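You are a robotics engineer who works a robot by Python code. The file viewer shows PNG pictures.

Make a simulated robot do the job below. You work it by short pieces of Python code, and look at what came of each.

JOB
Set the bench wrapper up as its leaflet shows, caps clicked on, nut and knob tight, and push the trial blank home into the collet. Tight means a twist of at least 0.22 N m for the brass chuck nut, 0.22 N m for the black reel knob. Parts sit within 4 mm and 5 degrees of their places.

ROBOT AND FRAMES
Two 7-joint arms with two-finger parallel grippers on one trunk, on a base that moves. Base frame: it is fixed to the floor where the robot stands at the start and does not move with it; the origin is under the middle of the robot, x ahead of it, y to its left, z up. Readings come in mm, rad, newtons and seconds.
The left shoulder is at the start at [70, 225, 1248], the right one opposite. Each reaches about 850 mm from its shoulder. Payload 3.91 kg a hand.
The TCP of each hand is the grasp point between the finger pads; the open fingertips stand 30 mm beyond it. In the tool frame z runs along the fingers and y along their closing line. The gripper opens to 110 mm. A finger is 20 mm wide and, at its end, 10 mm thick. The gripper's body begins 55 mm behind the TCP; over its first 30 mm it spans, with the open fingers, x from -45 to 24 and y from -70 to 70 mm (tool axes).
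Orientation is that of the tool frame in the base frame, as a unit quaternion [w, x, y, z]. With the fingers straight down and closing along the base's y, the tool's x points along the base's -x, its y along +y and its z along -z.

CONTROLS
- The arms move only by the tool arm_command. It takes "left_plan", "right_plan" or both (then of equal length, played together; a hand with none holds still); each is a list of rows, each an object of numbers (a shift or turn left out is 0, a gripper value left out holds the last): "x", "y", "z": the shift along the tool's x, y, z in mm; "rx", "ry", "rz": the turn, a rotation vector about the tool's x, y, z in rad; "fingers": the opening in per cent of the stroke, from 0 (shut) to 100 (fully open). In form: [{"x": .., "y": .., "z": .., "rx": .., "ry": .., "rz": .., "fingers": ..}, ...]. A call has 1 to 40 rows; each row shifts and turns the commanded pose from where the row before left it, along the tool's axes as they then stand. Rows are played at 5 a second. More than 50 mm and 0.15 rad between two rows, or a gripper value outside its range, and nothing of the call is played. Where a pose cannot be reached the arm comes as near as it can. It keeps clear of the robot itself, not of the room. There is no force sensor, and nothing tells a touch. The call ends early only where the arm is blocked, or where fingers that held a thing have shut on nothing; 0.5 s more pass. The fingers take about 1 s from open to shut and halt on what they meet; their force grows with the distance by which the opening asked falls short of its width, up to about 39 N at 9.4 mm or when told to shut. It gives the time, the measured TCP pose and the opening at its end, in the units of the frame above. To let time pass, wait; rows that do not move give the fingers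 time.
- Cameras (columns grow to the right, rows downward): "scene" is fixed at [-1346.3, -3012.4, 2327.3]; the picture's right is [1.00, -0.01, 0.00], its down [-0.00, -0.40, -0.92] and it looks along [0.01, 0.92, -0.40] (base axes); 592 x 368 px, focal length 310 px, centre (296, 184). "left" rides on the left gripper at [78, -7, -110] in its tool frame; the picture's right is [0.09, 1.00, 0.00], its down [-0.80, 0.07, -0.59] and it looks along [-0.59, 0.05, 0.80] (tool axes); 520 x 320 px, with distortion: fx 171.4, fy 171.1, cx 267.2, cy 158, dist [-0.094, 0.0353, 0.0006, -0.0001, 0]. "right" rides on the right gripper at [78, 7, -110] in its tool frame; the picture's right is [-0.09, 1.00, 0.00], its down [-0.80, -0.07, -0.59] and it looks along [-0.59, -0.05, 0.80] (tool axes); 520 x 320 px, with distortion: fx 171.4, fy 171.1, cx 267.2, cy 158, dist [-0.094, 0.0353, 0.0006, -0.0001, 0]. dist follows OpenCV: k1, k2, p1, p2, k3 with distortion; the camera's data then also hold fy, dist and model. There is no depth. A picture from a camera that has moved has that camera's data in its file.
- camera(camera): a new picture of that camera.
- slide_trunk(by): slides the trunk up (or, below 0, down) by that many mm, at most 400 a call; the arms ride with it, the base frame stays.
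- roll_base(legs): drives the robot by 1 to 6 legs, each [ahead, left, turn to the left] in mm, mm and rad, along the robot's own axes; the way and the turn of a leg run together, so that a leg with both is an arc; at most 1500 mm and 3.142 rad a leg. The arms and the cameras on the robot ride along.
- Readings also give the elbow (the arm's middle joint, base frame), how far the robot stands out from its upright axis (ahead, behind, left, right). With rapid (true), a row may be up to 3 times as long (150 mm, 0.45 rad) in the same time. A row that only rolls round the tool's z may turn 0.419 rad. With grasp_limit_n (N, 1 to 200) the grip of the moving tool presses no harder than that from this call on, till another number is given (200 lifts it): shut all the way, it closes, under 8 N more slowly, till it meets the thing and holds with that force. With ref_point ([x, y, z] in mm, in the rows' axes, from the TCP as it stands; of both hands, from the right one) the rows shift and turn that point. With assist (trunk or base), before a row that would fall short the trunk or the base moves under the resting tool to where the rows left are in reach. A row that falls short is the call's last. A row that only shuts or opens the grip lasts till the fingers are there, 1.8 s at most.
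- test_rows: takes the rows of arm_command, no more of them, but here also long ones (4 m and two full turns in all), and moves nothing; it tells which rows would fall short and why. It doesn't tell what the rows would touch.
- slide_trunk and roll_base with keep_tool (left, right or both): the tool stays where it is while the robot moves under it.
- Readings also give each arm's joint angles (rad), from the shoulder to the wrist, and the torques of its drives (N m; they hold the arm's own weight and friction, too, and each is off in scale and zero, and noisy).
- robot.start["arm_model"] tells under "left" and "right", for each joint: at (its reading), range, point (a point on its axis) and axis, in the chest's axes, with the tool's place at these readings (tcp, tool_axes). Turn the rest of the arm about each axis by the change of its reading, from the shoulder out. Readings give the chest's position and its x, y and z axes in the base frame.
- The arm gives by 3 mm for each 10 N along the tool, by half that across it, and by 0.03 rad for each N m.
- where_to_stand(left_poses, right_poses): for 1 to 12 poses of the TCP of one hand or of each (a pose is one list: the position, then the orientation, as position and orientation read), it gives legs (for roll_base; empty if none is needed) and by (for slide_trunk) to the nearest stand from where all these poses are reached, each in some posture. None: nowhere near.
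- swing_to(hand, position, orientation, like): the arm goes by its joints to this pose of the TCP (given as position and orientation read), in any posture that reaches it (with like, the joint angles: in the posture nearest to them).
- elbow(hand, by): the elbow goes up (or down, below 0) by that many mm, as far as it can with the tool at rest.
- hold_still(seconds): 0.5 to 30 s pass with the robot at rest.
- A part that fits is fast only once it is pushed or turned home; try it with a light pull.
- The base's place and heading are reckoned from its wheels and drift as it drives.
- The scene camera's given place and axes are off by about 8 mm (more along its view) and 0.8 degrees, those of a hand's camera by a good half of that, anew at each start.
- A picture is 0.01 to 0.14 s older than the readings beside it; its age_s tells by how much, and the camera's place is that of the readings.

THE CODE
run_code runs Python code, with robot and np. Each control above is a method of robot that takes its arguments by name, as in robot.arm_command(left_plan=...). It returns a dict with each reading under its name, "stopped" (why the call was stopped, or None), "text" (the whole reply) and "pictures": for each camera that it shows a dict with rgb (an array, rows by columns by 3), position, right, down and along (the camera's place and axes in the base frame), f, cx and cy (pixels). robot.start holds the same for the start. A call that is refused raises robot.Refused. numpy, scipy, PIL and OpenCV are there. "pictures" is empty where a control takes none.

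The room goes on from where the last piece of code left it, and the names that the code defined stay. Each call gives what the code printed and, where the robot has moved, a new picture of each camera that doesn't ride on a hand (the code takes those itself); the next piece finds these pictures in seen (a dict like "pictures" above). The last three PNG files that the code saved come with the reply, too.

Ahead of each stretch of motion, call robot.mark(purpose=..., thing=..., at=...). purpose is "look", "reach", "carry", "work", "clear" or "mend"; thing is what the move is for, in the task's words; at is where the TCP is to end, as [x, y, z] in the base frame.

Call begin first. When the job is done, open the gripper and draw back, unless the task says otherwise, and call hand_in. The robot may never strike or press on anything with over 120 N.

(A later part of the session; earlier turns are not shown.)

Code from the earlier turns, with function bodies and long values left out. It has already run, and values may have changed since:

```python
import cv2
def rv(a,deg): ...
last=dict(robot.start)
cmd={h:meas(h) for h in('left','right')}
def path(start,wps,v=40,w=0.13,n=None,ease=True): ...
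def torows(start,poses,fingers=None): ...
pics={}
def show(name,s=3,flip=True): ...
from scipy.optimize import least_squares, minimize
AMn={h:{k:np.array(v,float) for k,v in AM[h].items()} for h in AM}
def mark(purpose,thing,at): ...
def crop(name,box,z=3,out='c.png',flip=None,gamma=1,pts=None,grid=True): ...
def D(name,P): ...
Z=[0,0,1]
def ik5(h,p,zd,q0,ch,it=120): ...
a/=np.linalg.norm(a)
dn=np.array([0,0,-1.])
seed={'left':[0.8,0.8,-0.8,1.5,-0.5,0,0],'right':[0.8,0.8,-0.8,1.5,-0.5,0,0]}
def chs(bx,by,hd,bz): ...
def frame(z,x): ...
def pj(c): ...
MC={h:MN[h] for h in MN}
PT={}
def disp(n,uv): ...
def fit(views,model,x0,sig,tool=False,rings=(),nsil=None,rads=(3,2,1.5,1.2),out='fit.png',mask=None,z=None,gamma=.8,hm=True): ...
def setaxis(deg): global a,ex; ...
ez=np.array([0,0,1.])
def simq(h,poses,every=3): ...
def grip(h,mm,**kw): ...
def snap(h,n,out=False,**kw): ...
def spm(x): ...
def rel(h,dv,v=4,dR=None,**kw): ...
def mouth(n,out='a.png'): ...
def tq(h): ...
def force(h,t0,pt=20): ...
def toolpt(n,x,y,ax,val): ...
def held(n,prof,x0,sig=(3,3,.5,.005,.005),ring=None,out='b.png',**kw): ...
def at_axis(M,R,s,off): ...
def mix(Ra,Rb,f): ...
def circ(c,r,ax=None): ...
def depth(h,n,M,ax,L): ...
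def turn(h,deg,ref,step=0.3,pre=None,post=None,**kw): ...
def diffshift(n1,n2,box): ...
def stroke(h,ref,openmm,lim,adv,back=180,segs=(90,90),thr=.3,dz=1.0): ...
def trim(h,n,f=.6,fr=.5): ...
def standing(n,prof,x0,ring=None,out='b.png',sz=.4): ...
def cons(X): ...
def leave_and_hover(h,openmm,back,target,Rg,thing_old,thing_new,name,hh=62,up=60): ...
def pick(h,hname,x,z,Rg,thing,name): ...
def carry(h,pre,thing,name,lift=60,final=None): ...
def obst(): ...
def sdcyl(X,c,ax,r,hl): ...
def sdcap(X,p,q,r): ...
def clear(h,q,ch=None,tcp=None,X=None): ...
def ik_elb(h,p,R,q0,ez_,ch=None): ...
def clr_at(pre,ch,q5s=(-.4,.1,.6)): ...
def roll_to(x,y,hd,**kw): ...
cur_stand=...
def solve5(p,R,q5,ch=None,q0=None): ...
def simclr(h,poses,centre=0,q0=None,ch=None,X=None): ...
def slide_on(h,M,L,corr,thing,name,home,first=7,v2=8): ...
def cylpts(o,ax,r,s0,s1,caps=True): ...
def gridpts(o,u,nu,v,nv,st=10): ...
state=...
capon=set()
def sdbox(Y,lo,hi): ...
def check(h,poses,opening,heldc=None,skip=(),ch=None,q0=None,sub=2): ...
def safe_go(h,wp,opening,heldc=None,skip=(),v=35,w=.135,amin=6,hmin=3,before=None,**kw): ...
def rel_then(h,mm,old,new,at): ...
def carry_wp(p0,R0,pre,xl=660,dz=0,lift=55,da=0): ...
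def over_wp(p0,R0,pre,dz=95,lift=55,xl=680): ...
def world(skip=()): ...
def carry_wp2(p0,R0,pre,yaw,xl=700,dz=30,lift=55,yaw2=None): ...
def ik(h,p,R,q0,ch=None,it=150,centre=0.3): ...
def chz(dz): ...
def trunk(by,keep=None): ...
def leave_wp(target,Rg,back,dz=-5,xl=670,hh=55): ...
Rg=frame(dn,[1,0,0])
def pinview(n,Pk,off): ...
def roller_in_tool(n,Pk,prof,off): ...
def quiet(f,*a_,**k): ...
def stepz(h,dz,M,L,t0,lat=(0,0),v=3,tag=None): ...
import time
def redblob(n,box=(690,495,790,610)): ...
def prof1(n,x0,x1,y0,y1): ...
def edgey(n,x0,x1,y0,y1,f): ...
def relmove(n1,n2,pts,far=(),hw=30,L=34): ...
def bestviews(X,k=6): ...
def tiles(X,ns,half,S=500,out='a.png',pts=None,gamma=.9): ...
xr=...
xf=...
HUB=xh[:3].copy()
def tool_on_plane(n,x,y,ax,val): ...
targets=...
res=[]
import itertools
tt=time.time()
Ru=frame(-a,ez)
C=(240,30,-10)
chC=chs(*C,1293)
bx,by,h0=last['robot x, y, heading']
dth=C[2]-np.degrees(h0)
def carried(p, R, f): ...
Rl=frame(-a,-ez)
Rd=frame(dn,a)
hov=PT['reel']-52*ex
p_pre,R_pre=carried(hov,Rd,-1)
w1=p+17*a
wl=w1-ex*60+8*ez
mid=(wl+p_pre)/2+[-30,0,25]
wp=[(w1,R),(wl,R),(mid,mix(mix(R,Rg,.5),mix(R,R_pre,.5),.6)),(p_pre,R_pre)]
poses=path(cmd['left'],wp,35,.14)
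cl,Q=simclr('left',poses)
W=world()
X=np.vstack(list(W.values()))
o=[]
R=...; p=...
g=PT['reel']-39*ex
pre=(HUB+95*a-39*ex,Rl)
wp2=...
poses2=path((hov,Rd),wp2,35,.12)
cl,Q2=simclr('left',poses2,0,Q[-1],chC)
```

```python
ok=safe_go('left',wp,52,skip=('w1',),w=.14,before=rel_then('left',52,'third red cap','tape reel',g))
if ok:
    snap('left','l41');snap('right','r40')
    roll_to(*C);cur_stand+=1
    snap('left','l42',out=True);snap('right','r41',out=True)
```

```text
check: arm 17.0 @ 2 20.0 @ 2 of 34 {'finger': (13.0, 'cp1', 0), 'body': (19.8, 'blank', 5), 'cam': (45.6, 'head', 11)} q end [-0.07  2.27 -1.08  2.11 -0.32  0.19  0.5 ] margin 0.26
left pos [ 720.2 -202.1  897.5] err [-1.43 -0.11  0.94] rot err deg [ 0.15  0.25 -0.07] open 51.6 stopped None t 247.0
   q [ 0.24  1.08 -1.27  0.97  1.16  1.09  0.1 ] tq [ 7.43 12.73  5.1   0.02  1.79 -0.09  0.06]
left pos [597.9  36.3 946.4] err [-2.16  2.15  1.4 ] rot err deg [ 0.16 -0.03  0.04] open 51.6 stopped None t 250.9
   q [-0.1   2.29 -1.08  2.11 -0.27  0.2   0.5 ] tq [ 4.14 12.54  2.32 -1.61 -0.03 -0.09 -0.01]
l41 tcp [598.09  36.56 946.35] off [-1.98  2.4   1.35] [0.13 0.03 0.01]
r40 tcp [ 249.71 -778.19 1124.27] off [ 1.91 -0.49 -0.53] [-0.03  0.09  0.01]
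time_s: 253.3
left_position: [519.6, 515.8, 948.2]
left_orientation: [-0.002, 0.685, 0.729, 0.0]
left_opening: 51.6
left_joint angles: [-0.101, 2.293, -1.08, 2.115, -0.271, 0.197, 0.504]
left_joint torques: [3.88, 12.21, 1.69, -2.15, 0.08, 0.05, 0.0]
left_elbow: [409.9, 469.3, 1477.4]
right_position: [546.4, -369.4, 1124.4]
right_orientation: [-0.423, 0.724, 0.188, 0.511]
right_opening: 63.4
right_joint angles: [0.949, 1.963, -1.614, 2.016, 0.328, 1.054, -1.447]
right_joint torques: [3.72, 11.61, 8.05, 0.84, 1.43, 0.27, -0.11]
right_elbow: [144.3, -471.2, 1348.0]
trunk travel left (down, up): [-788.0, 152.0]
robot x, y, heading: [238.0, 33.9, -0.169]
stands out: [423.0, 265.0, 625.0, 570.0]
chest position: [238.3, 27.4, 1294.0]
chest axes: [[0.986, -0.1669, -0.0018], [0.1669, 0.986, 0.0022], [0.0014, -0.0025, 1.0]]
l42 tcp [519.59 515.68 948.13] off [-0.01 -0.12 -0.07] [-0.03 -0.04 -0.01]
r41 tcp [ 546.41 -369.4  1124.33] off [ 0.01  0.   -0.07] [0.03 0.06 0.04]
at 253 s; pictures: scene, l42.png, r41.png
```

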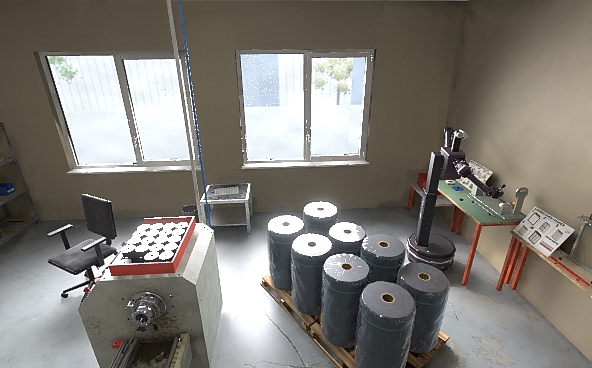

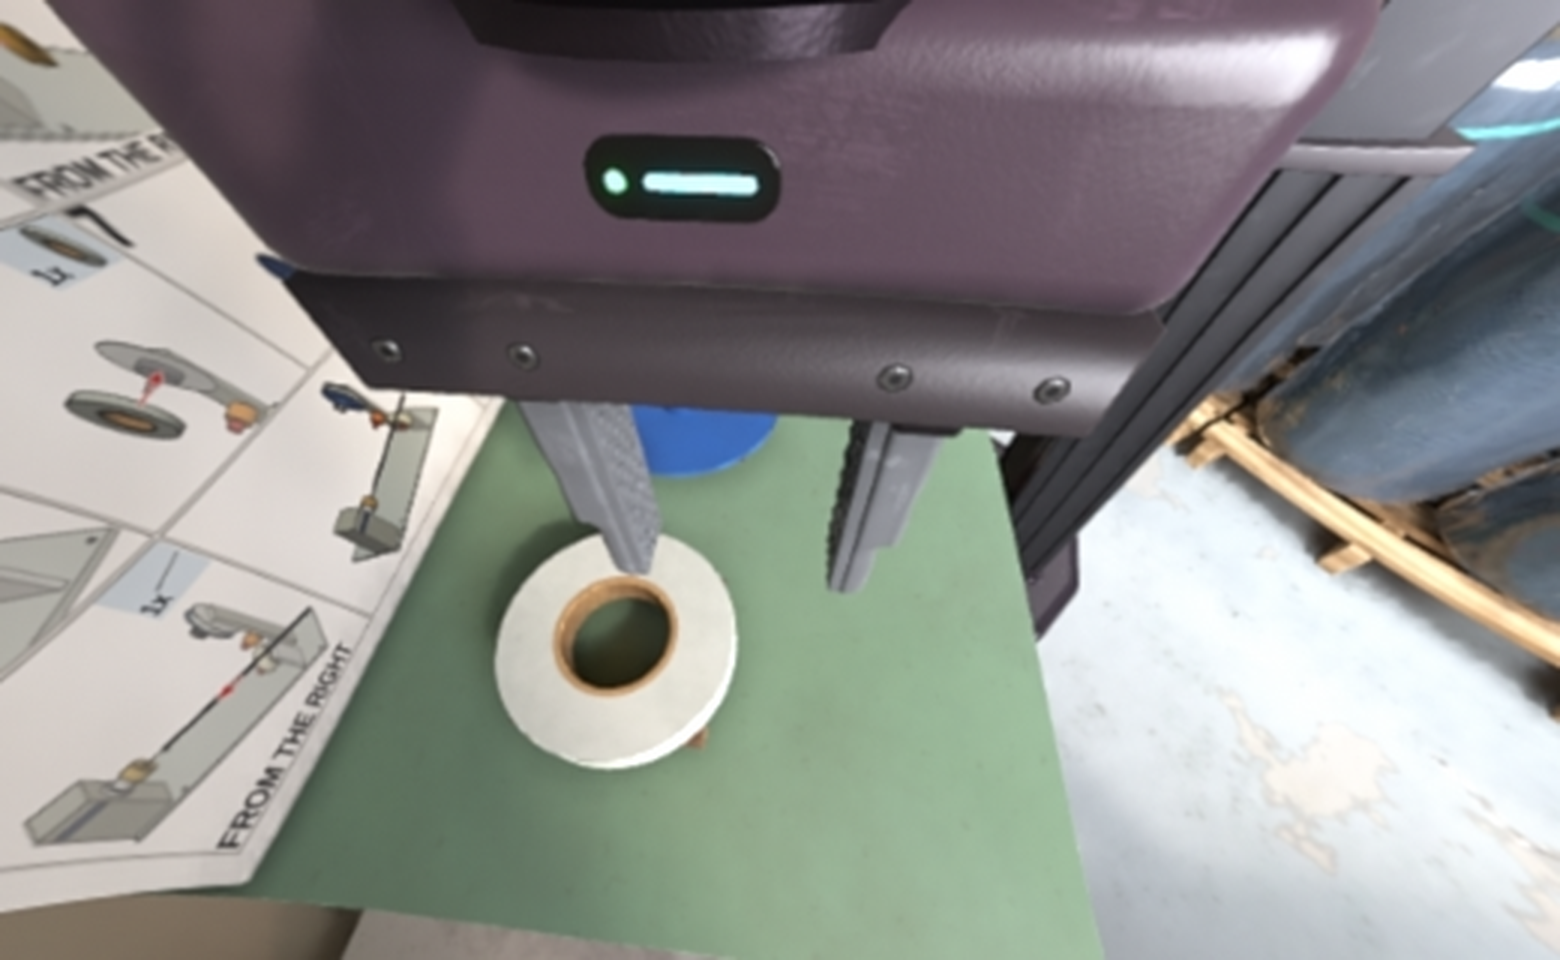

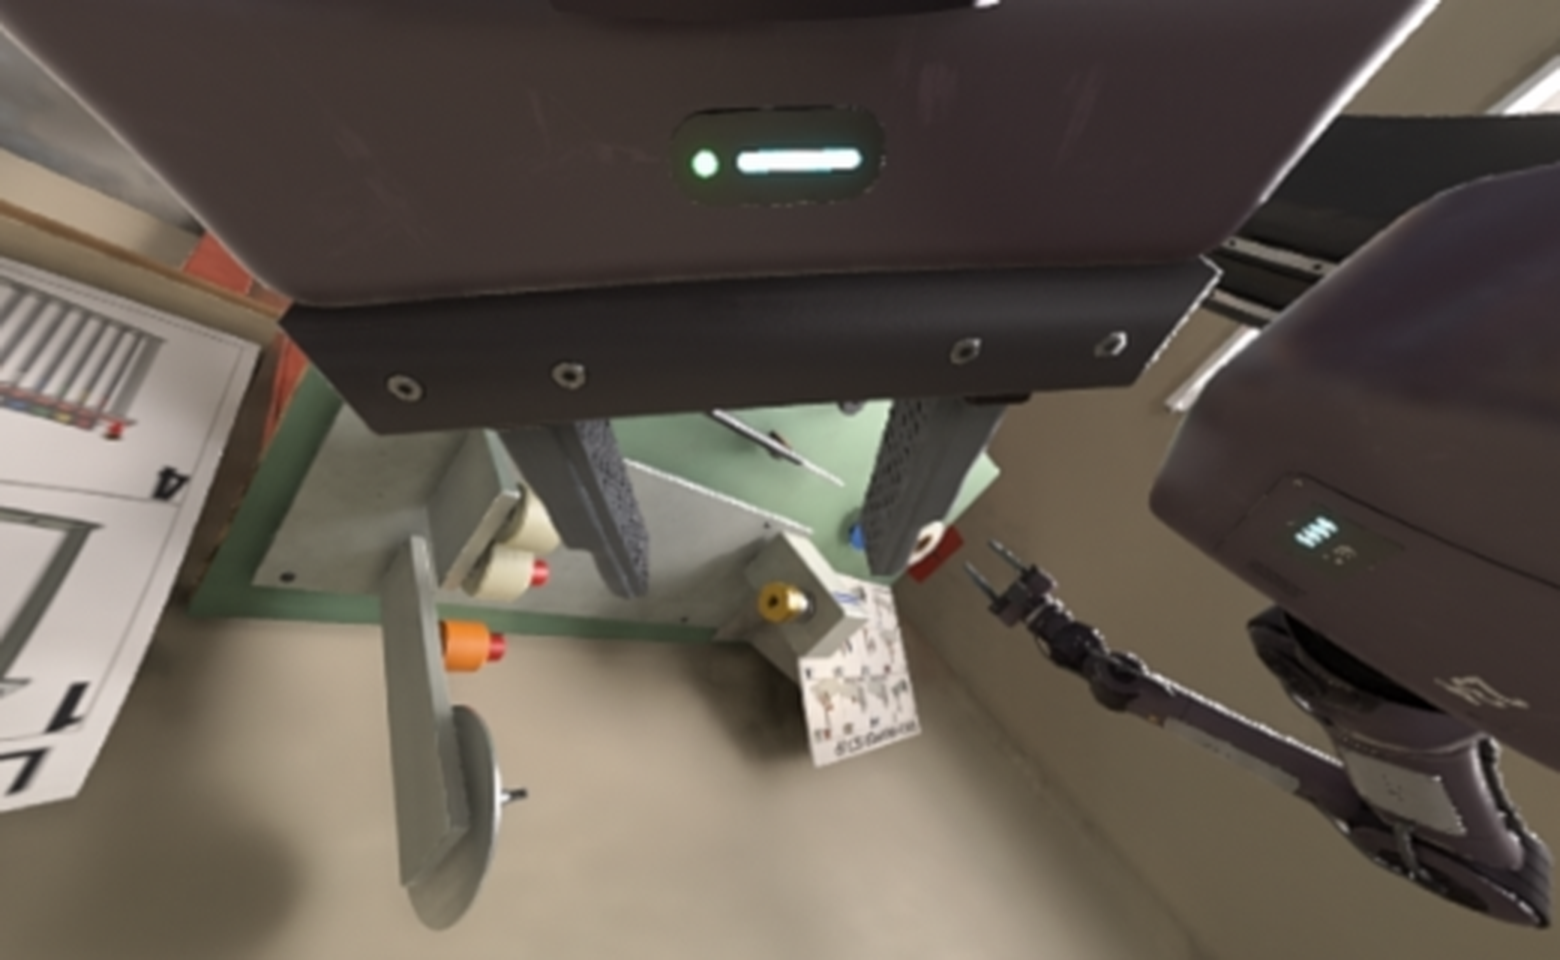

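```python
xr2=fit(['l42'],lambda x:(x[:3],dn,[(0,x[3]),(x[4],x[3]),(0,x[5]),(x[4],x[6])]),[*PT['reel'],55.3,18.5,28,25],[5,5,.5,4,1,3,3],rings=(2,3),nsil=2,out='a.png',rads=(4,3,2,1.5,1),mask=lambda n,sp,d:~((sp[:,0]==3)&((d[:,1]>640)|(d[:,0]>660)))&~((d[:,0]>595)&(d[:,0]<665)&(d[:,1]<580)))
keys=['s1','s2','s3','s4','h1','h2','p4','bl_l','nutface','p3','p2','tc2','knob']
crop('r41',(230,380,1010,940),1.8,'b.png',pts=np.array([PT[k] for k in keys]+list(circ(HUB,65)[::3])))
print({k:np.round(D('r41',np.array([PT[k]]))[0],1) for k in keys})
crop('r41',(420,520,580,690),6,'c.png',gamma=.8)
```

```text
fit [579.4  517.81 830.46  54.63  18.36  28.57  25.48] sd [0.2  0.2  0.5  0.17 0.84 0.14 0.44] rms px 0.11
{'s1': array([769. , 524.6]), 's2': array([393.1, 394.3]), 's3': array([294.5, 580.1]), 's4': array([685.6, 618.2]), 'h1': array([847.1, 614.2]), 'h2': array([802.4, 658.7]), 'p4': array([532.4, 792.2]), 'bl_l': array([841.8, 484.3]), 'nutface': array([774.7, 601.9]), 'p3': array([499.3, 648.5]), 'p2': array([537.3, 574.2]), 'tc2': array([1001. ,  471.7]), 'knob': array([856.6, 402.1])}
at 253 s; pictures: a.png, b.png, c.png
```

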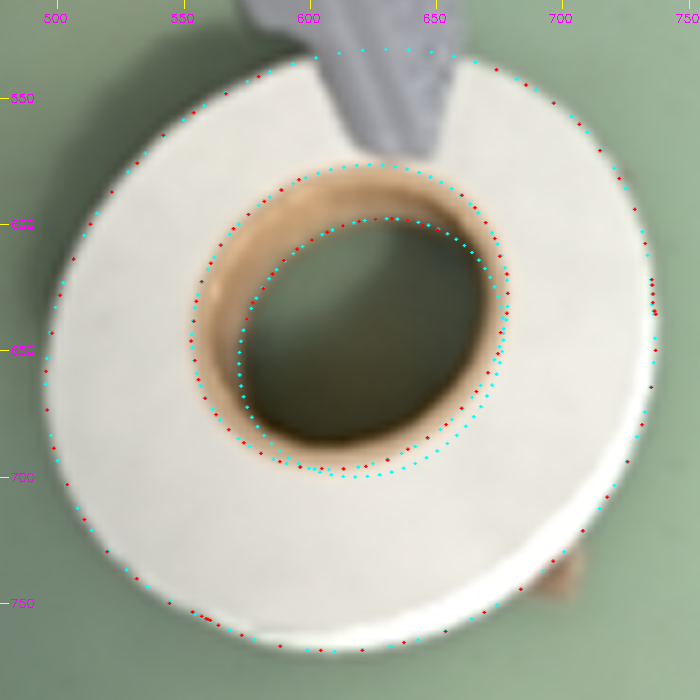

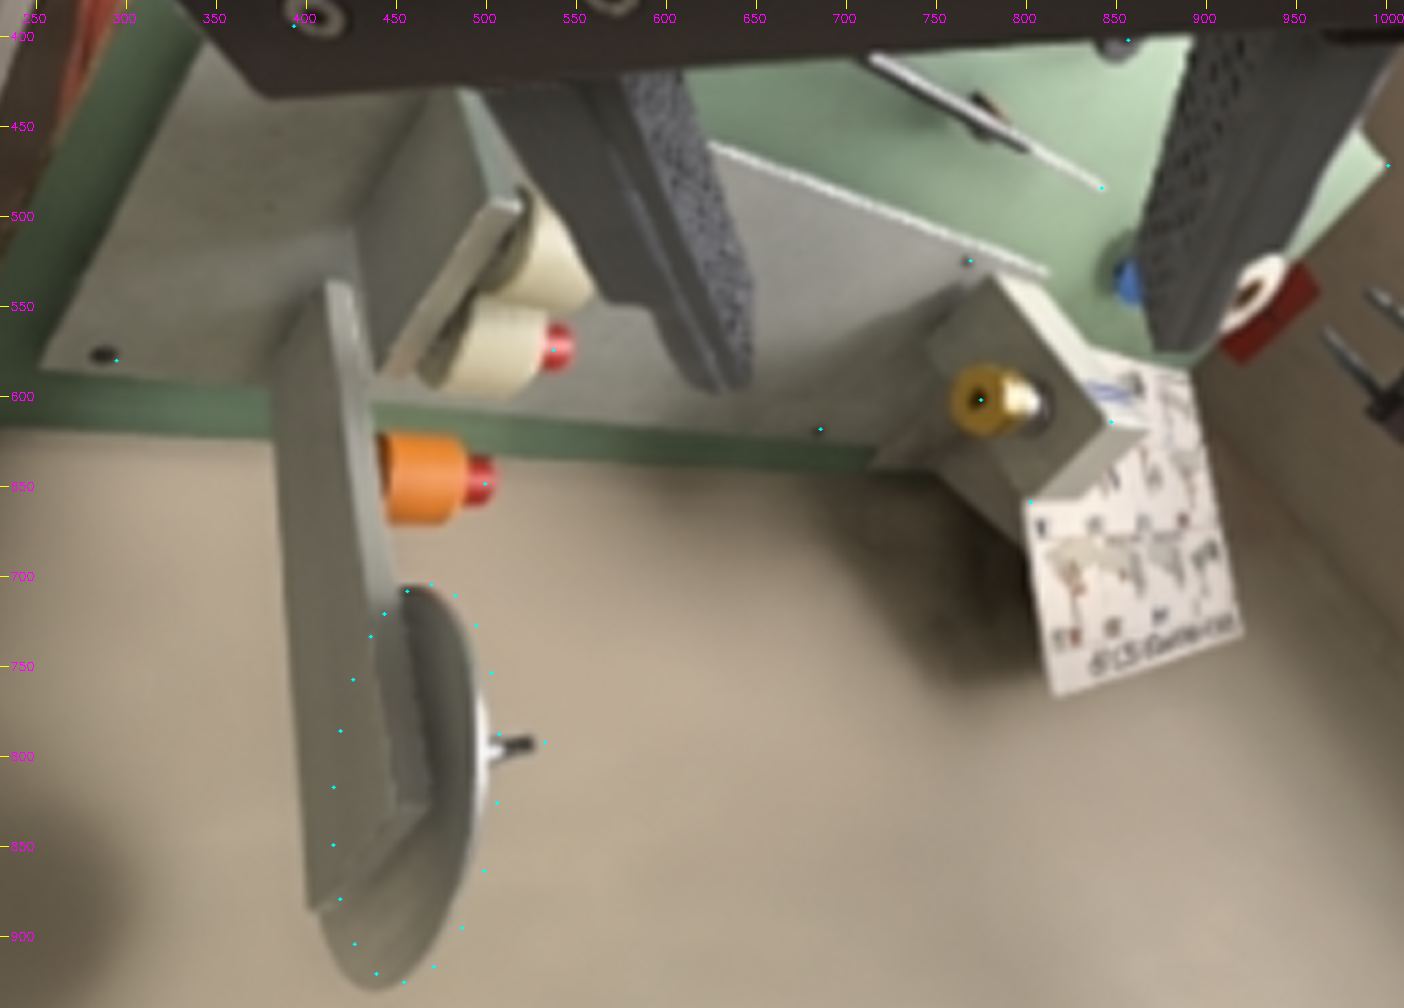

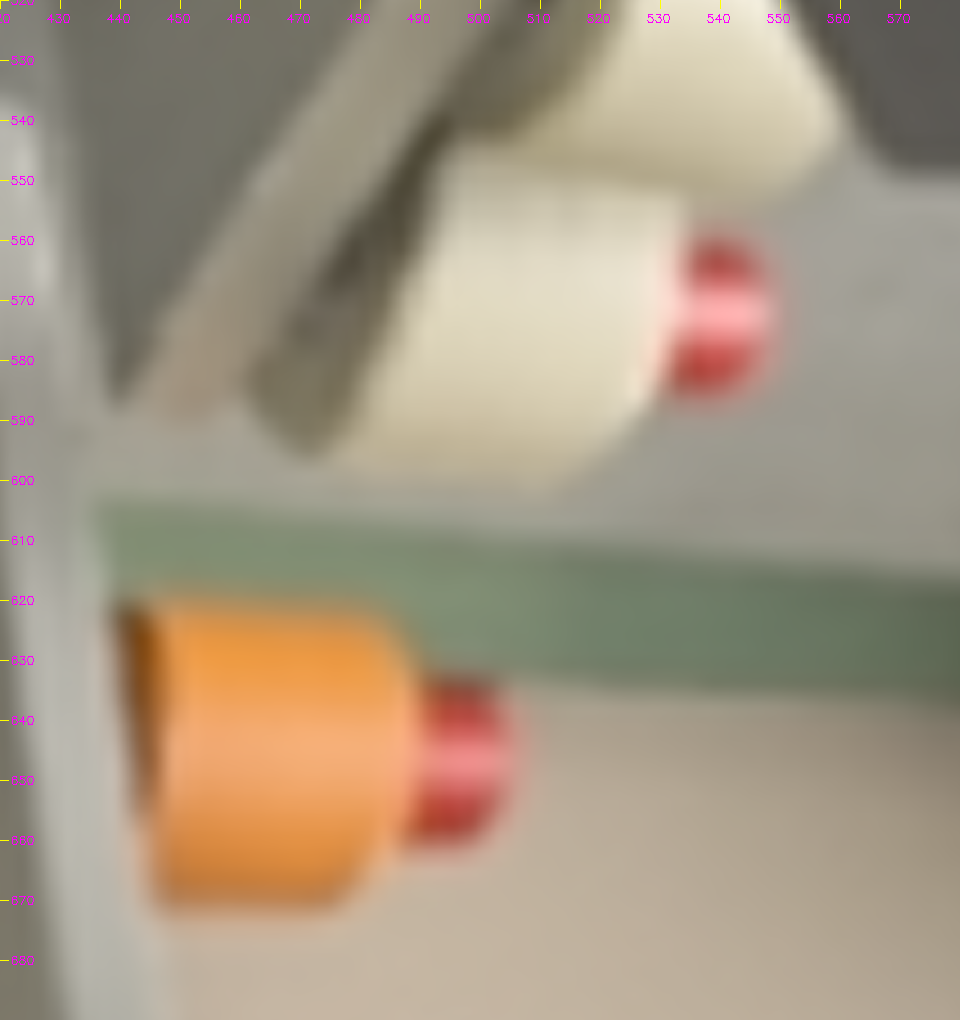

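```python
ob={'s3':(287.3,577.2),'p4':(526.3,793.5),'s1':(767.5,525),'s4':(684.3,619),'nutface':(773.5,602),'bl_l':(842,484)}
c0=np.array([240,30,0.])
def T_(x,P): return c0+(P-c0)@rv(Z,x[2]).T+[x[0],x[1],0]
def res(x): return np.r_[(D('r41',T_(x,np.array([PT[k] for k in ob])))-np.array(list(ob.values()))).ravel()/1.5,(T_(x,PT['reel'])-xr2[:3])[:2]/2]
s=least_squares(res,np.zeros(3));print(s.x,np.round(s.fun,1))
PT_old={k:v.copy() for k,v in PT.items()};HUB_old=HUB.copy();a_old=a.copy()
for k in PT:PT[k]=T_(s.x,PT[k])
HUB=T_(s.x,HUB);a=rv(Z,s.x[2])@a;ex=rv(Z,s.x[2])@ex;PT['reel']=xr2[:3].copy();print(HUB,a,ex)
Rl=frame(-a,-ez);Rd=frame(dn,a)
g=PT['reel']-39.2*ex;g[2]=830.5+30-10.5
ok=safe_go('left',[(g+[0,0,28],Rd)],52,v=25)
snap('left','l43',out=True)
reelp=[(0,54.7),(18.5,54.7),(0,28.57),(18.5,25.45)]
def nofinger(n,sp,d):
    o=pics[n]['open']/2;t,Rm=MC[pics[n]['hand']];ok=np.ones(len(d),bool)
    for sg in(1,-1):
        for lo,hi in(([-11,o-1,-55],[11,o+11,31]),([-11,o-1,-55],[11,o+15.5,2])):
            B=np.array([[x,sg*y,z] for x in(lo[0],hi[0]) for y in(lo[1],hi[1]) for z in(lo[2],hi[2])],float)
            H=cv2.convexHull(disp(n,pj((B-t)@Rm)).astype(np.float32))
            ok&=np.array([cv2.pointPolygonTest(H,tuple(map(float,q)),True)<-4 for q in d],bool)
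    return ok
xr3=fit(['l42','l43'],lambda x:(x[:3],dn,[(0,x[3]),(x[4],x[3]),(0,x[5]),(x[4],x[6])]),xr2,[5,5,1.5,4,1,3,3],rings=(2,),nsil=2,out='a.png',rads=(3,2,1.5,1),mask=nofinger)
xr4=fit(['l43'],lambda x:(x[:3],dn,[(0,xr3[3]),(18.5,xr3[3]),(0,xr3[5])]),xr3[:3],[5,5,1.5],rings=(2,),nsil=2,out=None,rads=(3,2,1.5,1),mask=nofinger)
```

```text
[ 0.5  -1.27 -0.34] [ 0.2  0.3  0.6 -0.7 -0.3 -0.4 -0.9 -0.5 -0.6 -0.  -1.2  0.1 -0.3  0. ]
[ 871.5  -268.27 1034.54] [-0.06  1.    0.  ] [1.   0.06 0.  ]
  check: arm 97.0 @ 7 97.0 @ 7 of 8 {'finger': (17.5, 'reel', 7), 'body': (102.5, 'reel', 7), 'cam': (139.5, 'reel', 7)} q end [-0.23  2.02 -0.91  1.93 -0.36  0.1   0.47] margin 0.31
left pos [539.1 516.  877.2] err [-1.16  0.38 -0.8 ] rot err deg [-0.24 -0.09 -0.13] open 51.6 stopped None t 254.6
   q [-0.21  2.03 -0.95  1.95 -0.35  0.1   0.46] tq [ 5.6  13.92  2.55 -0.88  0.12 -0.09  0.1 ]
l43 tcp [539.   516.11 876.59] off [-1.27  0.49 -1.41] [-0.22 -0.09 -0.12]
fit [578.52 518.19 832.6   53.84  18.26  28.21  25.48] sd [0.38 0.44 1.1  0.34 0.77 0.18 3.  ] rms px 0.27
fit [578.55 517.89 832.25] sd [0.11 0.1  0.27] rms px 0.16
at 255 s; pictures: scene, l43.png, a.png
```

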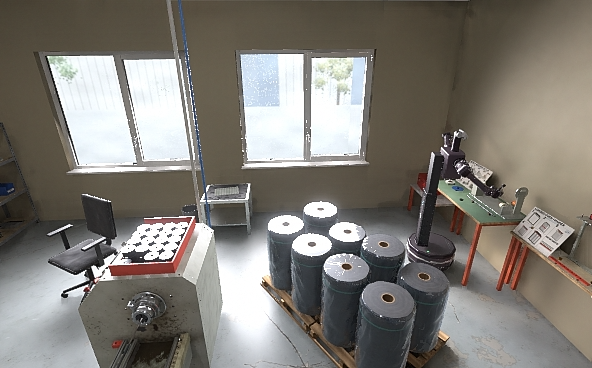

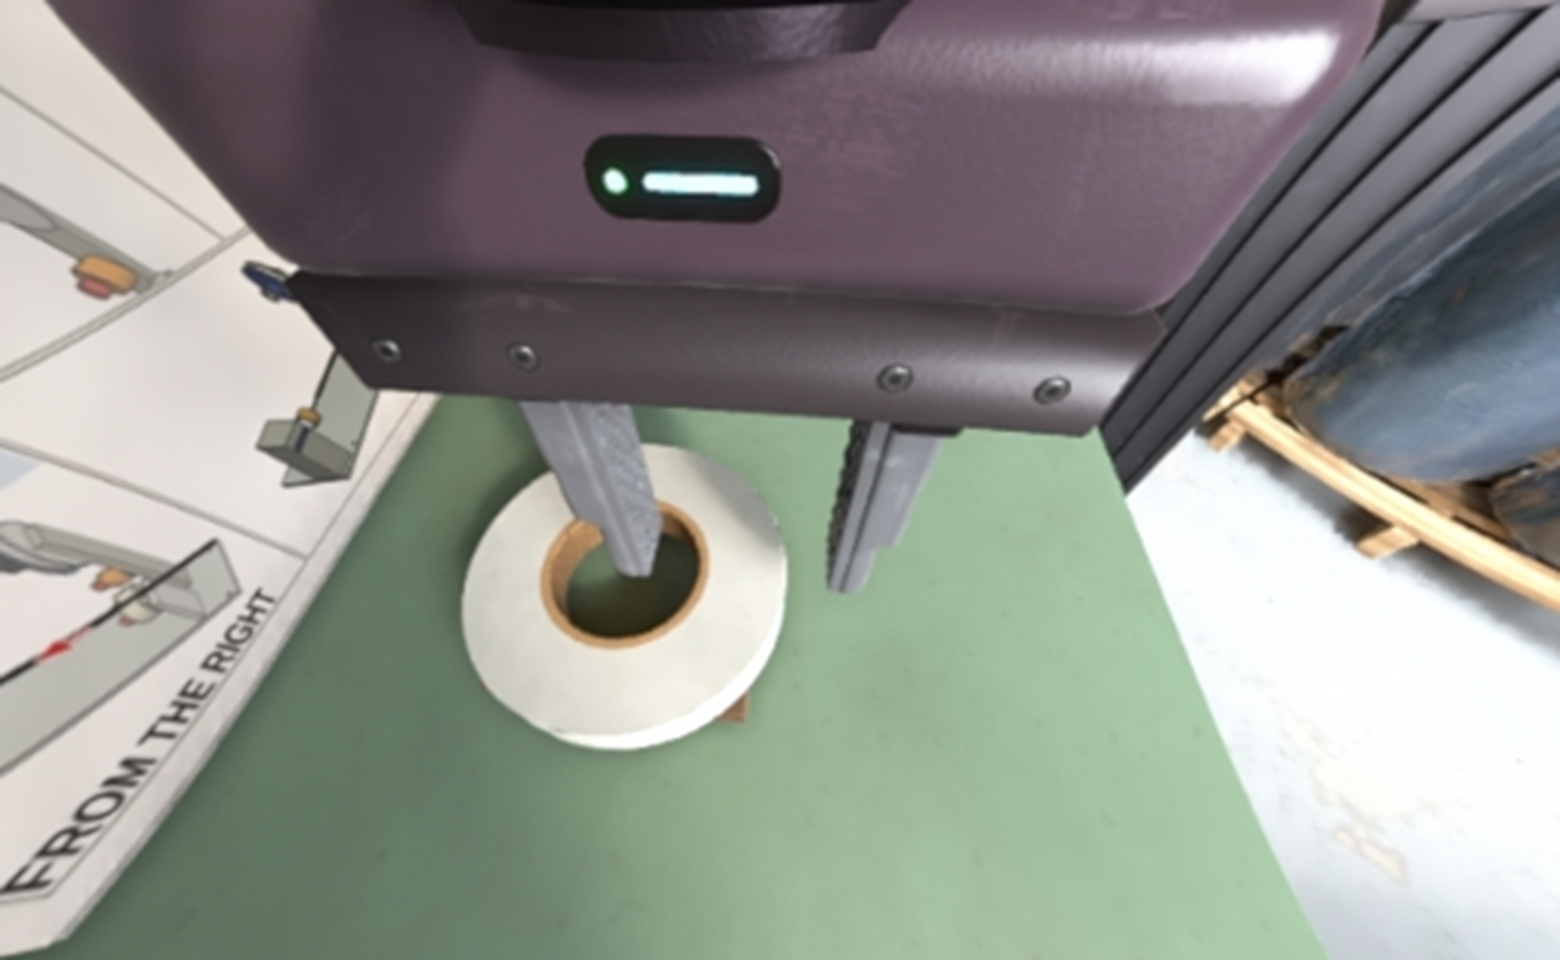

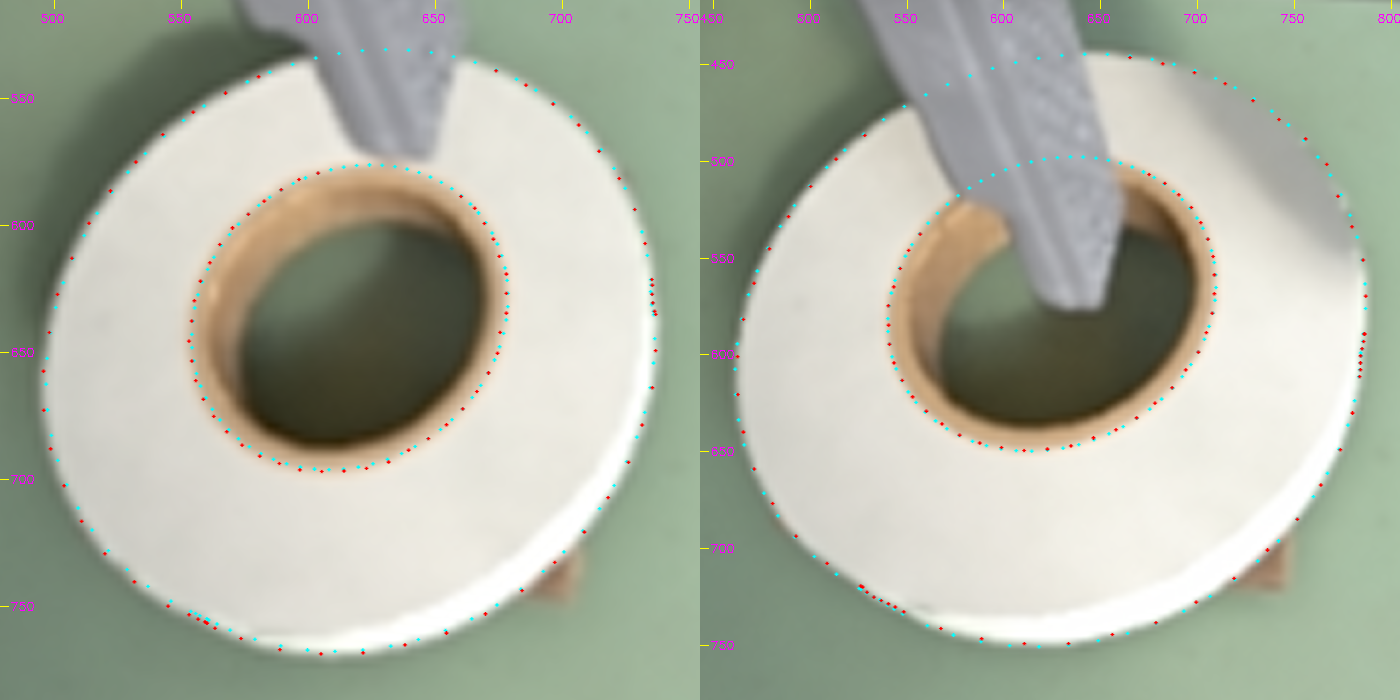

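```python
g=np.array([579,517.8,0])-39.0*ex
pick('left','l43',g,850.3,Rd,'tape reel','l44')
def reel_in_tool(n,x0,sig=(3,3,2,.02,.02),out='a.png',r=54.7):
    return fit([n],lambda x:(x[:3],[x[3],x[4],1],[(0,r),(18.5,r),(0,r*.5235)]),x0,sig,tool=True,rings=(2,),nsil=2,out=out,rads=(3,2,1.5,1),mask=nofinger)
xt=reel_in_tool('l44',[0,39,19.8,0,0],(3,3,2,.004,.004))
show('l44')
```

```text
left pos [538.9 515.8 849.1] err [-1.16  0.18 -1.2 ] rot err deg [-0.24 -0.25 -0.13] open 51.6 stopped None t 256.2
   q [-0.25  1.93 -0.91  1.88 -0.37  0.06  0.43] tq [ 5.22 14.3   2.8  -0.67 -0.02 -0.05  0.1 ]
left pos [538.8 515.7 849.4] err [-1.26  0.08 -0.9 ] rot err deg [-0.24 -0.09 -0.13] open 30.4 stopped None t 257.4
   q [-0.25  1.93 -0.91  1.88 -0.38  0.06  0.43] tq [ 4.99 14.13  2.63 -0.42  0.17 -0.19  0.1 ]
l44 tcp [538.75 516.13 849.04] off [-1.31  0.52 -1.26] [-0.18 -0.11 -0.15]
fit [-0.41 39.7  19.37  0.   -0.  ] sd [0.11 0.18 0.33 0.   0.01] rms px 0.18
at 257 s; pictures: scene, a.png, l44.png
```

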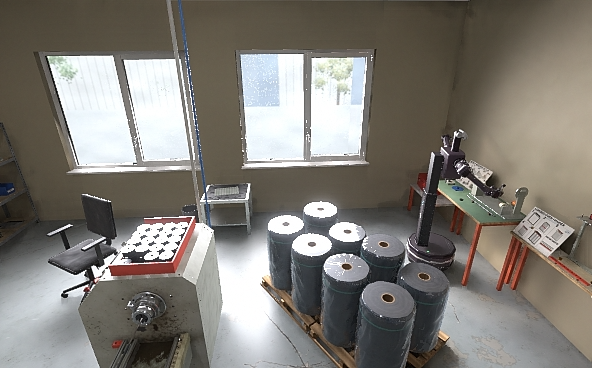

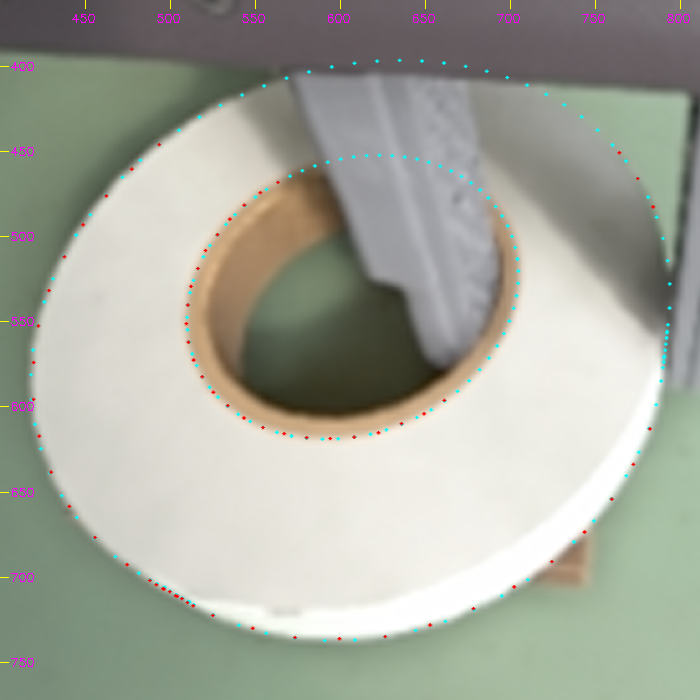

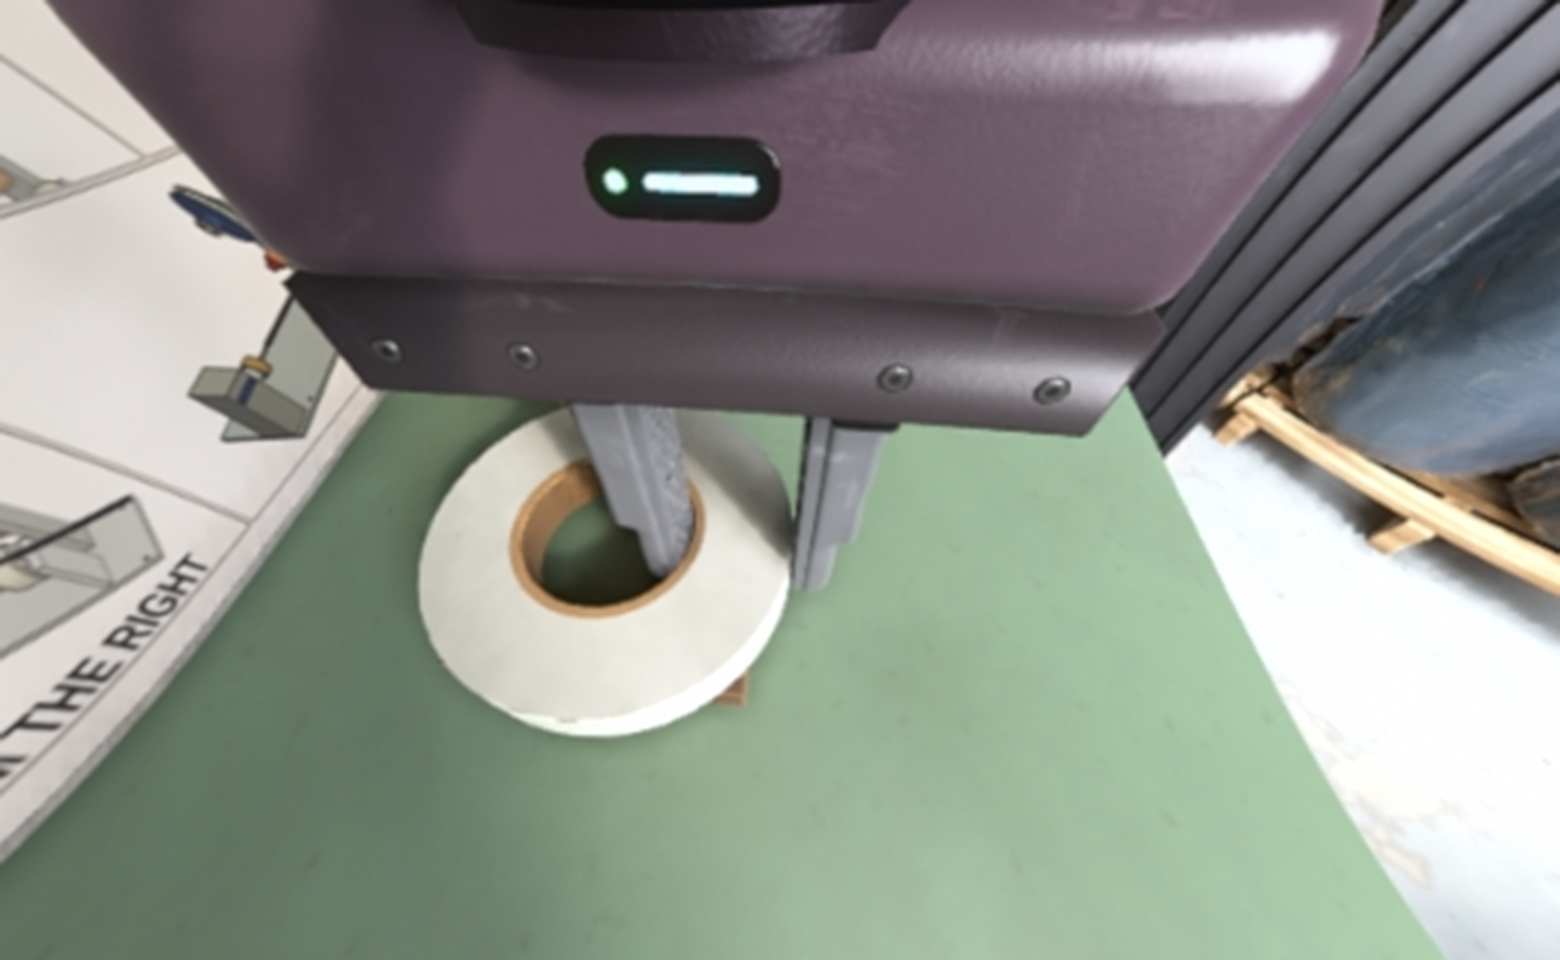

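```python
state['reel']='held';roff=np.array([xt[0],xt[1],xt[2]+18.5])
pre=at_axis(HUB,Rl,-64,roff);mark('carry','tape reel',pre[0])
rel('left',[0,0,28],v=12);snap('left','l45');xt2=reel_in_tool('l45',xt,(3,3,2,.03,.03));print(xt2-xt,np.degrees(xt2[3:]))
print(diffshift('l44','l45',(500,520,600,630)),diffshift('l44','l45',(410,520,470,660)))
def reelclear(poses,skip=()):
    W=world(skip);X=np.vstack(list(W.values()));names=np.concatenate([[k]*len(v) for k,v in W.items()]);best=(1e9,)
    for i,(p,R) in enumerate(poses):
        Y=(X-p)@R-roff+[0,0,9.25];q=np.c_[np.hypot(Y[:,0],Y[:,1])-55,np.abs(Y[:,2])-9.25];d=np.minimum(q.max(1),0)+np.linalg.norm(np.maximum(q,0),axis=1)
        if d.min()<best[0]:best=(round(float(d.min()),1),str(names[d.argmin()]),i)
    return best
p0=cmd['left'][0]
wp=[(p0+[0,-25,45],Rd),(np.array([590,230,1050.]),mix(Rd,Rl,.3)),(np.array([690,-10,1085.]),mix(Rd,Rl,.65)),(pre[0]+22*a-25*ex+12*ez,mix(Rd,Rl,.97)),pre]
poses=path(cmd['left'],wp,30,.1);print(len(poses),reelclear(poses,('reel',)));check('left',poses,31,skip=('reel',));print(simclr('left',poses)[1][::4])
print(robot.test_rows(left_plan=torows(cmd['left'],poses+[at_axis(HUB,Rl,-30,roff),at_axis(HUB,Rl,0,roff)]))['text'])
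```

```text
left pos [539.2 515.2 876. ] err [-0.86 -0.42 -2.3 ] rot err deg [-0.24 -0.09 -0.13] open 30.4 stopped None t 258.5
   q [-0.21  2.02 -0.94  1.95 -0.36  0.09  0.47] tq [ 5.18 13.49  3.35 -1.37 -0.01  0.06  0.05]
l45 tcp [539.55 515.1  876.15] off [-0.51 -0.51 -2.15] [-0.17  0.   -0.13]
fit [-0.4  39.72 19.35  0.   -0.01] sd [0.13 0.21 0.42 0.01 0.01] rms px 0.20
[ 0.01  0.02 -0.02  0.   -0.  ] [ 0.09 -0.33]
(array([-0.23,  0.2 ], dtype=float32), 0.94) (array([-0.17, -0.04], dtype=float32), 0.997)
29 (8.5, 'p4', 28)
  check: arm 87.0 @ 56 59.0 @ 56 of 58 {'finger': (19.1, 'p4', 57), 'body': (87.8, 'wall', 57), 'cam': (44.3, 'head', 50)} q end [-1.15  2.57  0.59  1.8   0.58  0.16  1.72] margin 0.07
[[-0.18  2.07 -0.94  1.99 -0.37  0.1   0.49]
 [-0.04  2.24 -0.86  2.24 -0.42  0.21  0.66]
 [ 0.07  2.25 -0.67  2.39 -0.47  0.33  0.89]
 [ 0.03  2.11 -0.35  2.44 -0.5   0.38  1.15]
 [-0.58  2.03  0.29  2.31 -0.33  0.31  1.32]
 [-1.02  2.28  0.62  2.11  0.05  0.24  1.49]
 [-1.15  2.57  0.54  1.85  0.55  0.2   1.65]
 [-1.15  2.57  0.59  1.8   0.58  0.16  1.72]]
every row is in reach
at 259 s; pictures: scene, a.png
```

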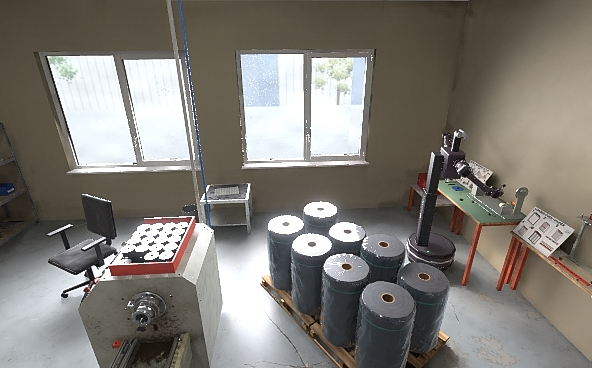

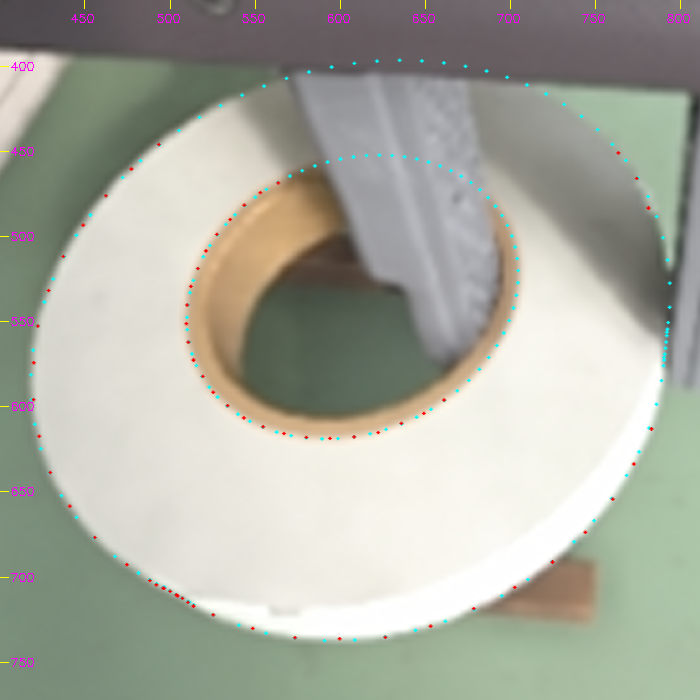

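```python
def minmargin(h,Q):
    lo,hi=AMn[h]['range'].T;return np.minimum(Q-lo,hi-Q).min()
cands=[]
for f1,x1,z1,f2,z2 in itertools.product((.35,.45,.55),(590,630),(990,1030),(.75,.9),(1055,1075)):
    wp=[(p0+[0,-25,40],Rd),(np.array([x1,230,z1],float),mix(Rd,Rl,f1)),(np.array([690,-25,z2],float),mix(Rd,Rl,f2)),(pre[0]+22*a-25*ex+8*ez,Rl),pre]
    poses=path(cmd['left'],wp,30,.1);Q=simclr('left',poses)[1];Q1=simclr('left',poses,.05)[1]
    cands.append((round(min(minmargin('left',Q),minmargin('left',Q1)),2),round(Q[:,2].max(),2),round(Q1[:,2].max(),2),(f1,x1,z1,f2,z2),Q[-1],wp))
cands.sort(key=lambda t:-t[0])
for c_ in cands[:14]:
    poses=path(cmd['left'],c_[5],30,.1);print(c_[:5],reelclear(poses[:-3],('reel',)),quiet(check,'left',poses[:-3],31,skip=('reel',)))
```

```text
(np.float64(0.36), np.float64(-0.43), np.float64(-0.55), (0.55, 630, 990, 0.75, 1055), array([ 0.79,  0.22, -0.83,  1.02, -0.69,  0.5 ,  0.48])) (-8.7, 'head', 14) (np.float64(59.0), 10.4)
(np.float64(0.36), np.float64(-0.42), np.float64(-0.54), (0.55, 630, 990, 0.75, 1075), array([ 0.79,  0.22, -0.83,  1.02, -0.68,  0.51,  0.48])) (-8.3, 'head', 13) (np.float64(65.0), 15.9)
(np.float64(0.36), np.float64(-0.49), np.float64(-0.6), (0.55, 630, 990, 0.9, 1055), array([ 0.8 ,  0.24, -0.88,  1.04, -0.63,  0.53,  0.53])) (-6.9, 'head', 12) (np.float64(44.0), -8.7)
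(np.float64(0.36), np.float64(-0.48), np.float64(-0.59), (0.55, 630, 990, 0.9, 1075), array([ 0.81,  0.24, -0.89,  1.04, -0.62,  0.53,  0.53])) (-8.1, 'head', 14) (np.float64(52.0), 1.9)
(np.float64(0.32), np.float64(-0.21), np.float64(-0.39), (0.45, 630, 990, 0.75, 1055), array([ 0.77,  0.19, -0.75,  1.  , -0.76,  0.47,  0.41])) (-9.2, 'head', 12) (np.float64(61.0), 13.8)
(np.float64(0.32), np.float64(-0.18), np.float64(-0.39), (0.45, 630, 990, 0.75, 1075), array([ 0.77,  0.19, -0.75,  1.  , -0.76,  0.47,  0.41])) (-8.8, 'head', 12) (np.float64(65.0), 15.7)
(np.float64(0.32), np.float64(-0.28), np.float64(-0.44), (0.45, 630, 990, 0.9, 1055), array([ 0.78,  0.21, -0.8 ,  1.02, -0.71,  0.49,  0.45])) (-9.1, 'head', 14) (np.float64(44.0), -6.5)
(np.float64(0.32), np.float64(-0.26), np.float64(-0.44), (0.45, 630, 990, 0.9, 1075), array([ 0.78,  0.21, -0.81,  1.02, -0.7 ,  0.5 ,  0.46])) (-8.8, 'head', 12) (np.float64(52.0), 9.0)
(np.float64(0.31), np.float64(-0.36), np.float64(-0.52), (0.55, 630, 1030, 0.75, 1055), array([ 0.79,  0.22, -0.81,  1.02, -0.7 ,  0.5 ,  0.46])) (-2.9, 'head', 12) (np.float64(60.0), 19.8)
(np.float64(0.31), np.float64(-0.45), np.float64(-0.6), (0.55, 630, 1030, 0.9, 1055), array([ 0.8 ,  0.24, -0.88,  1.04, -0.63,  0.53,  0.52])) (-2.5, 'head', 12) (np.float64(43.0), -3.6)
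(np.float64(0.31), np.float64(-0.45), np.float64(-0.59), (0.55, 630, 1030, 0.9, 1075), array([ 0.81,  0.24, -0.89,  1.04, -0.62,  0.53,  0.53])) (3.1, 'head', 13) (np.float64(52.0), 12.5)
(np.float64(0.3), np.float64(-0.34), np.float64(-0.52), (0.55, 630, 1030, 0.75, 1075), array([ 0.79,  0.22, -0.82,  1.02, -0.69,  0.5 ,  0.47])) (4.3, 'head', 13) (np.float64(65.0), 34.0)
(np.float64(0.27), np.float64(-0.54), np.float64(-0.65), (0.55, 590, 990, 0.75, 1055), array([ 0.8 ,  0.24, -0.86,  1.03, -0.65,  0.52,  0.51])) (-7.1, 'head', 11) (np.float64(60.0), 10.1)
(np.float64(0.27), np.float64(-0.61), np.float64(-0.72), (0.55, 590, 990, 0.9, 1055), array([ 0.82,  0.26, -0.93,  1.05, -0.58,  0.54,  0.57])) (-7.4, 'head', 12) (np.float64(43.0), -8.5)
at 259 s; pictures: none, as the robot has not moved
```

```python
def bez(p0,c1,c2,p3,R0,R1,u0,u1,N=24):
    o=[]
    for t in np.linspace(0,1,N+1)[1:]:
        p=(1-t)**3*p0+3*(1-t)**2*t*c1+3*(1-t)*t*t*c2+t**3*p3;o.append((p,mix(R0,R1,float(np.clip((t-u0)/(u1-u0),0,1)))))
    return o
cands=[]
for dz1,dy1,x2,z2,u0,u1 in itertools.product((170,230),(-120,),(640,700),(1080,1120),(.03,.1),(.6,.75)):
    wp=bez(p0,p0+[10,dy1,dz1],np.array([x2,-30,z2],float),pre[0],Rd,Rl,u0,u1)
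    poses=path(cmd['left'],wp,30,.1);Q=simclr('left',poses)[1]
    if minmargin('left',Q)<.1 or Q[:,2].max()>-.3:continue
    cands.append((round(minmargin('left',Q),2),round(Q[:,2].max(),2),(dz1,dy1,x2,z2,u0,u1),Q[-1],len(poses),reelclear(poses[2:-4],('reel',)),quiet(check,'left',poses[:-3],31,skip=('reel',)),wp))
cands.sort(key=lambda t:-min(t[5][0],t[6][0],t[6][1]))
for c_ in cands[:14]:print(c_[:7])
```

```text
(np.float64(0.25), np.float64(-0.49), (230, -120, 700, 1120, 0.03, 0.75), array([ 0.82,  0.26, -0.94,  1.05, -0.57,  0.55,  0.58]), 29, (34.5, 'head', 11), (np.float64(45.0), 3.0))
(np.float64(0.22), np.float64(-0.39), (230, -120, 700, 1120, 0.1, 0.75), array([ 0.81,  0.25, -0.91,  1.04, -0.6 ,  0.54,  0.55]), 29, (34.3, 'head', 11), (np.float64(45.0), 2.9))
(np.float64(0.17), np.float64(-0.54), (230, -120, 640, 1120, 0.1, 0.75), array([ 0.83,  0.27, -0.96,  1.06, -0.54,  0.56,  0.6 ]), 29, (38.6, 'head', 11), (np.float64(44.0), 2.7))
(np.float64(0.19), np.float64(-0.61), (230, -120, 640, 1120, 0.03, 0.75), array([ 0.84,  0.28, -0.99,  1.06, -0.51,  0.56,  0.63]), 29, (38.5, 'head', 10), (np.float64(44.0), 2.3))
(np.float64(0.28), np.float64(-0.94), (230, -120, 640, 1120, 0.03, 0.6), array([ 0.91,  0.33, -1.19,  1.09, -0.3 ,  0.61,  0.81]), 29, (37.1, 'head', 10), (np.float64(44.0), -0.5))
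(np.float64(0.3), np.float64(-0.92), (230, -120, 700, 1120, 0.03, 0.6), array([ 0.9 ,  0.32, -1.16,  1.09, -0.33,  0.6 ,  0.78]), 29, (33.0, 'head', 10), (np.float64(44.0), -0.7))
(np.float64(0.26), np.float64(-0.9), (230, -120, 700, 1120, 0.1, 0.6), array([ 0.9 ,  0.32, -1.15,  1.09, -0.35,  0.6 ,  0.77]), 30, (32.6, 'head', 11), (np.float64(44.0), -0.7))
(np.float64(0.25), np.float64(-0.92), (230, -120, 640, 1120, 0.1, 0.6), array([ 0.91,  0.33, -1.18,  1.09, -0.31,  0.61,  0.8 ]), 31, (38.8, 'head', 12), (np.float64(44.0), -1.0))
(np.float64(0.28), np.float64(-0.52), (170, -120, 700, 1120, 0.03, 0.75), array([ 0.82,  0.26, -0.94,  1.05, -0.57,  0.55,  0.58]), 28, (9.6, 'head', 10), (np.float64(40.0), -2.1))
(np.float64(0.25), np.float64(-0.43), (170, -120, 700, 1120, 0.1, 0.75), array([ 0.81,  0.25, -0.91,  1.04, -0.6 ,  0.54,  0.55]), 28, (10.7, 'head', 10), (np.float64(40.0), -2.2))
(np.float64(0.2), np.float64(-0.56), (170, -120, 640, 1120, 0.1, 0.75), array([ 0.83,  0.27, -0.96,  1.06, -0.55,  0.55,  0.6 ]), 29, (15.7, 'head', 10), (np.float64(40.0), -3.2))
(np.float64(0.23), np.float64(-0.63), (170, -120, 640, 1120, 0.03, 0.75), array([ 0.84,  0.28, -0.99,  1.06, -0.52,  0.56,  0.62]), 29, (14.6, 'head', 10), (np.float64(40.0), -3.9))
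(np.float64(0.18), np.float64(-0.56), (230, -120, 640, 1080, 0.1, 0.75), array([ 0.83,  0.27, -0.96,  1.06, -0.55,  0.55,  0.6 ]), 29, (24.8, 'head', 11), (np.float64(30.0), -9.1))
(np.float64(0.23), np.float64(-0.41), (230, -120, 700, 1080, 0.1, 0.75), array([ 0.81,  0.25, -0.9 ,  1.04, -0.61,  0.53,  0.54]), 29, (20.5, 'head', 11), (np.float64(30.0), -9.4))
at 259 s; pictures: none, as the robot has not moved
```

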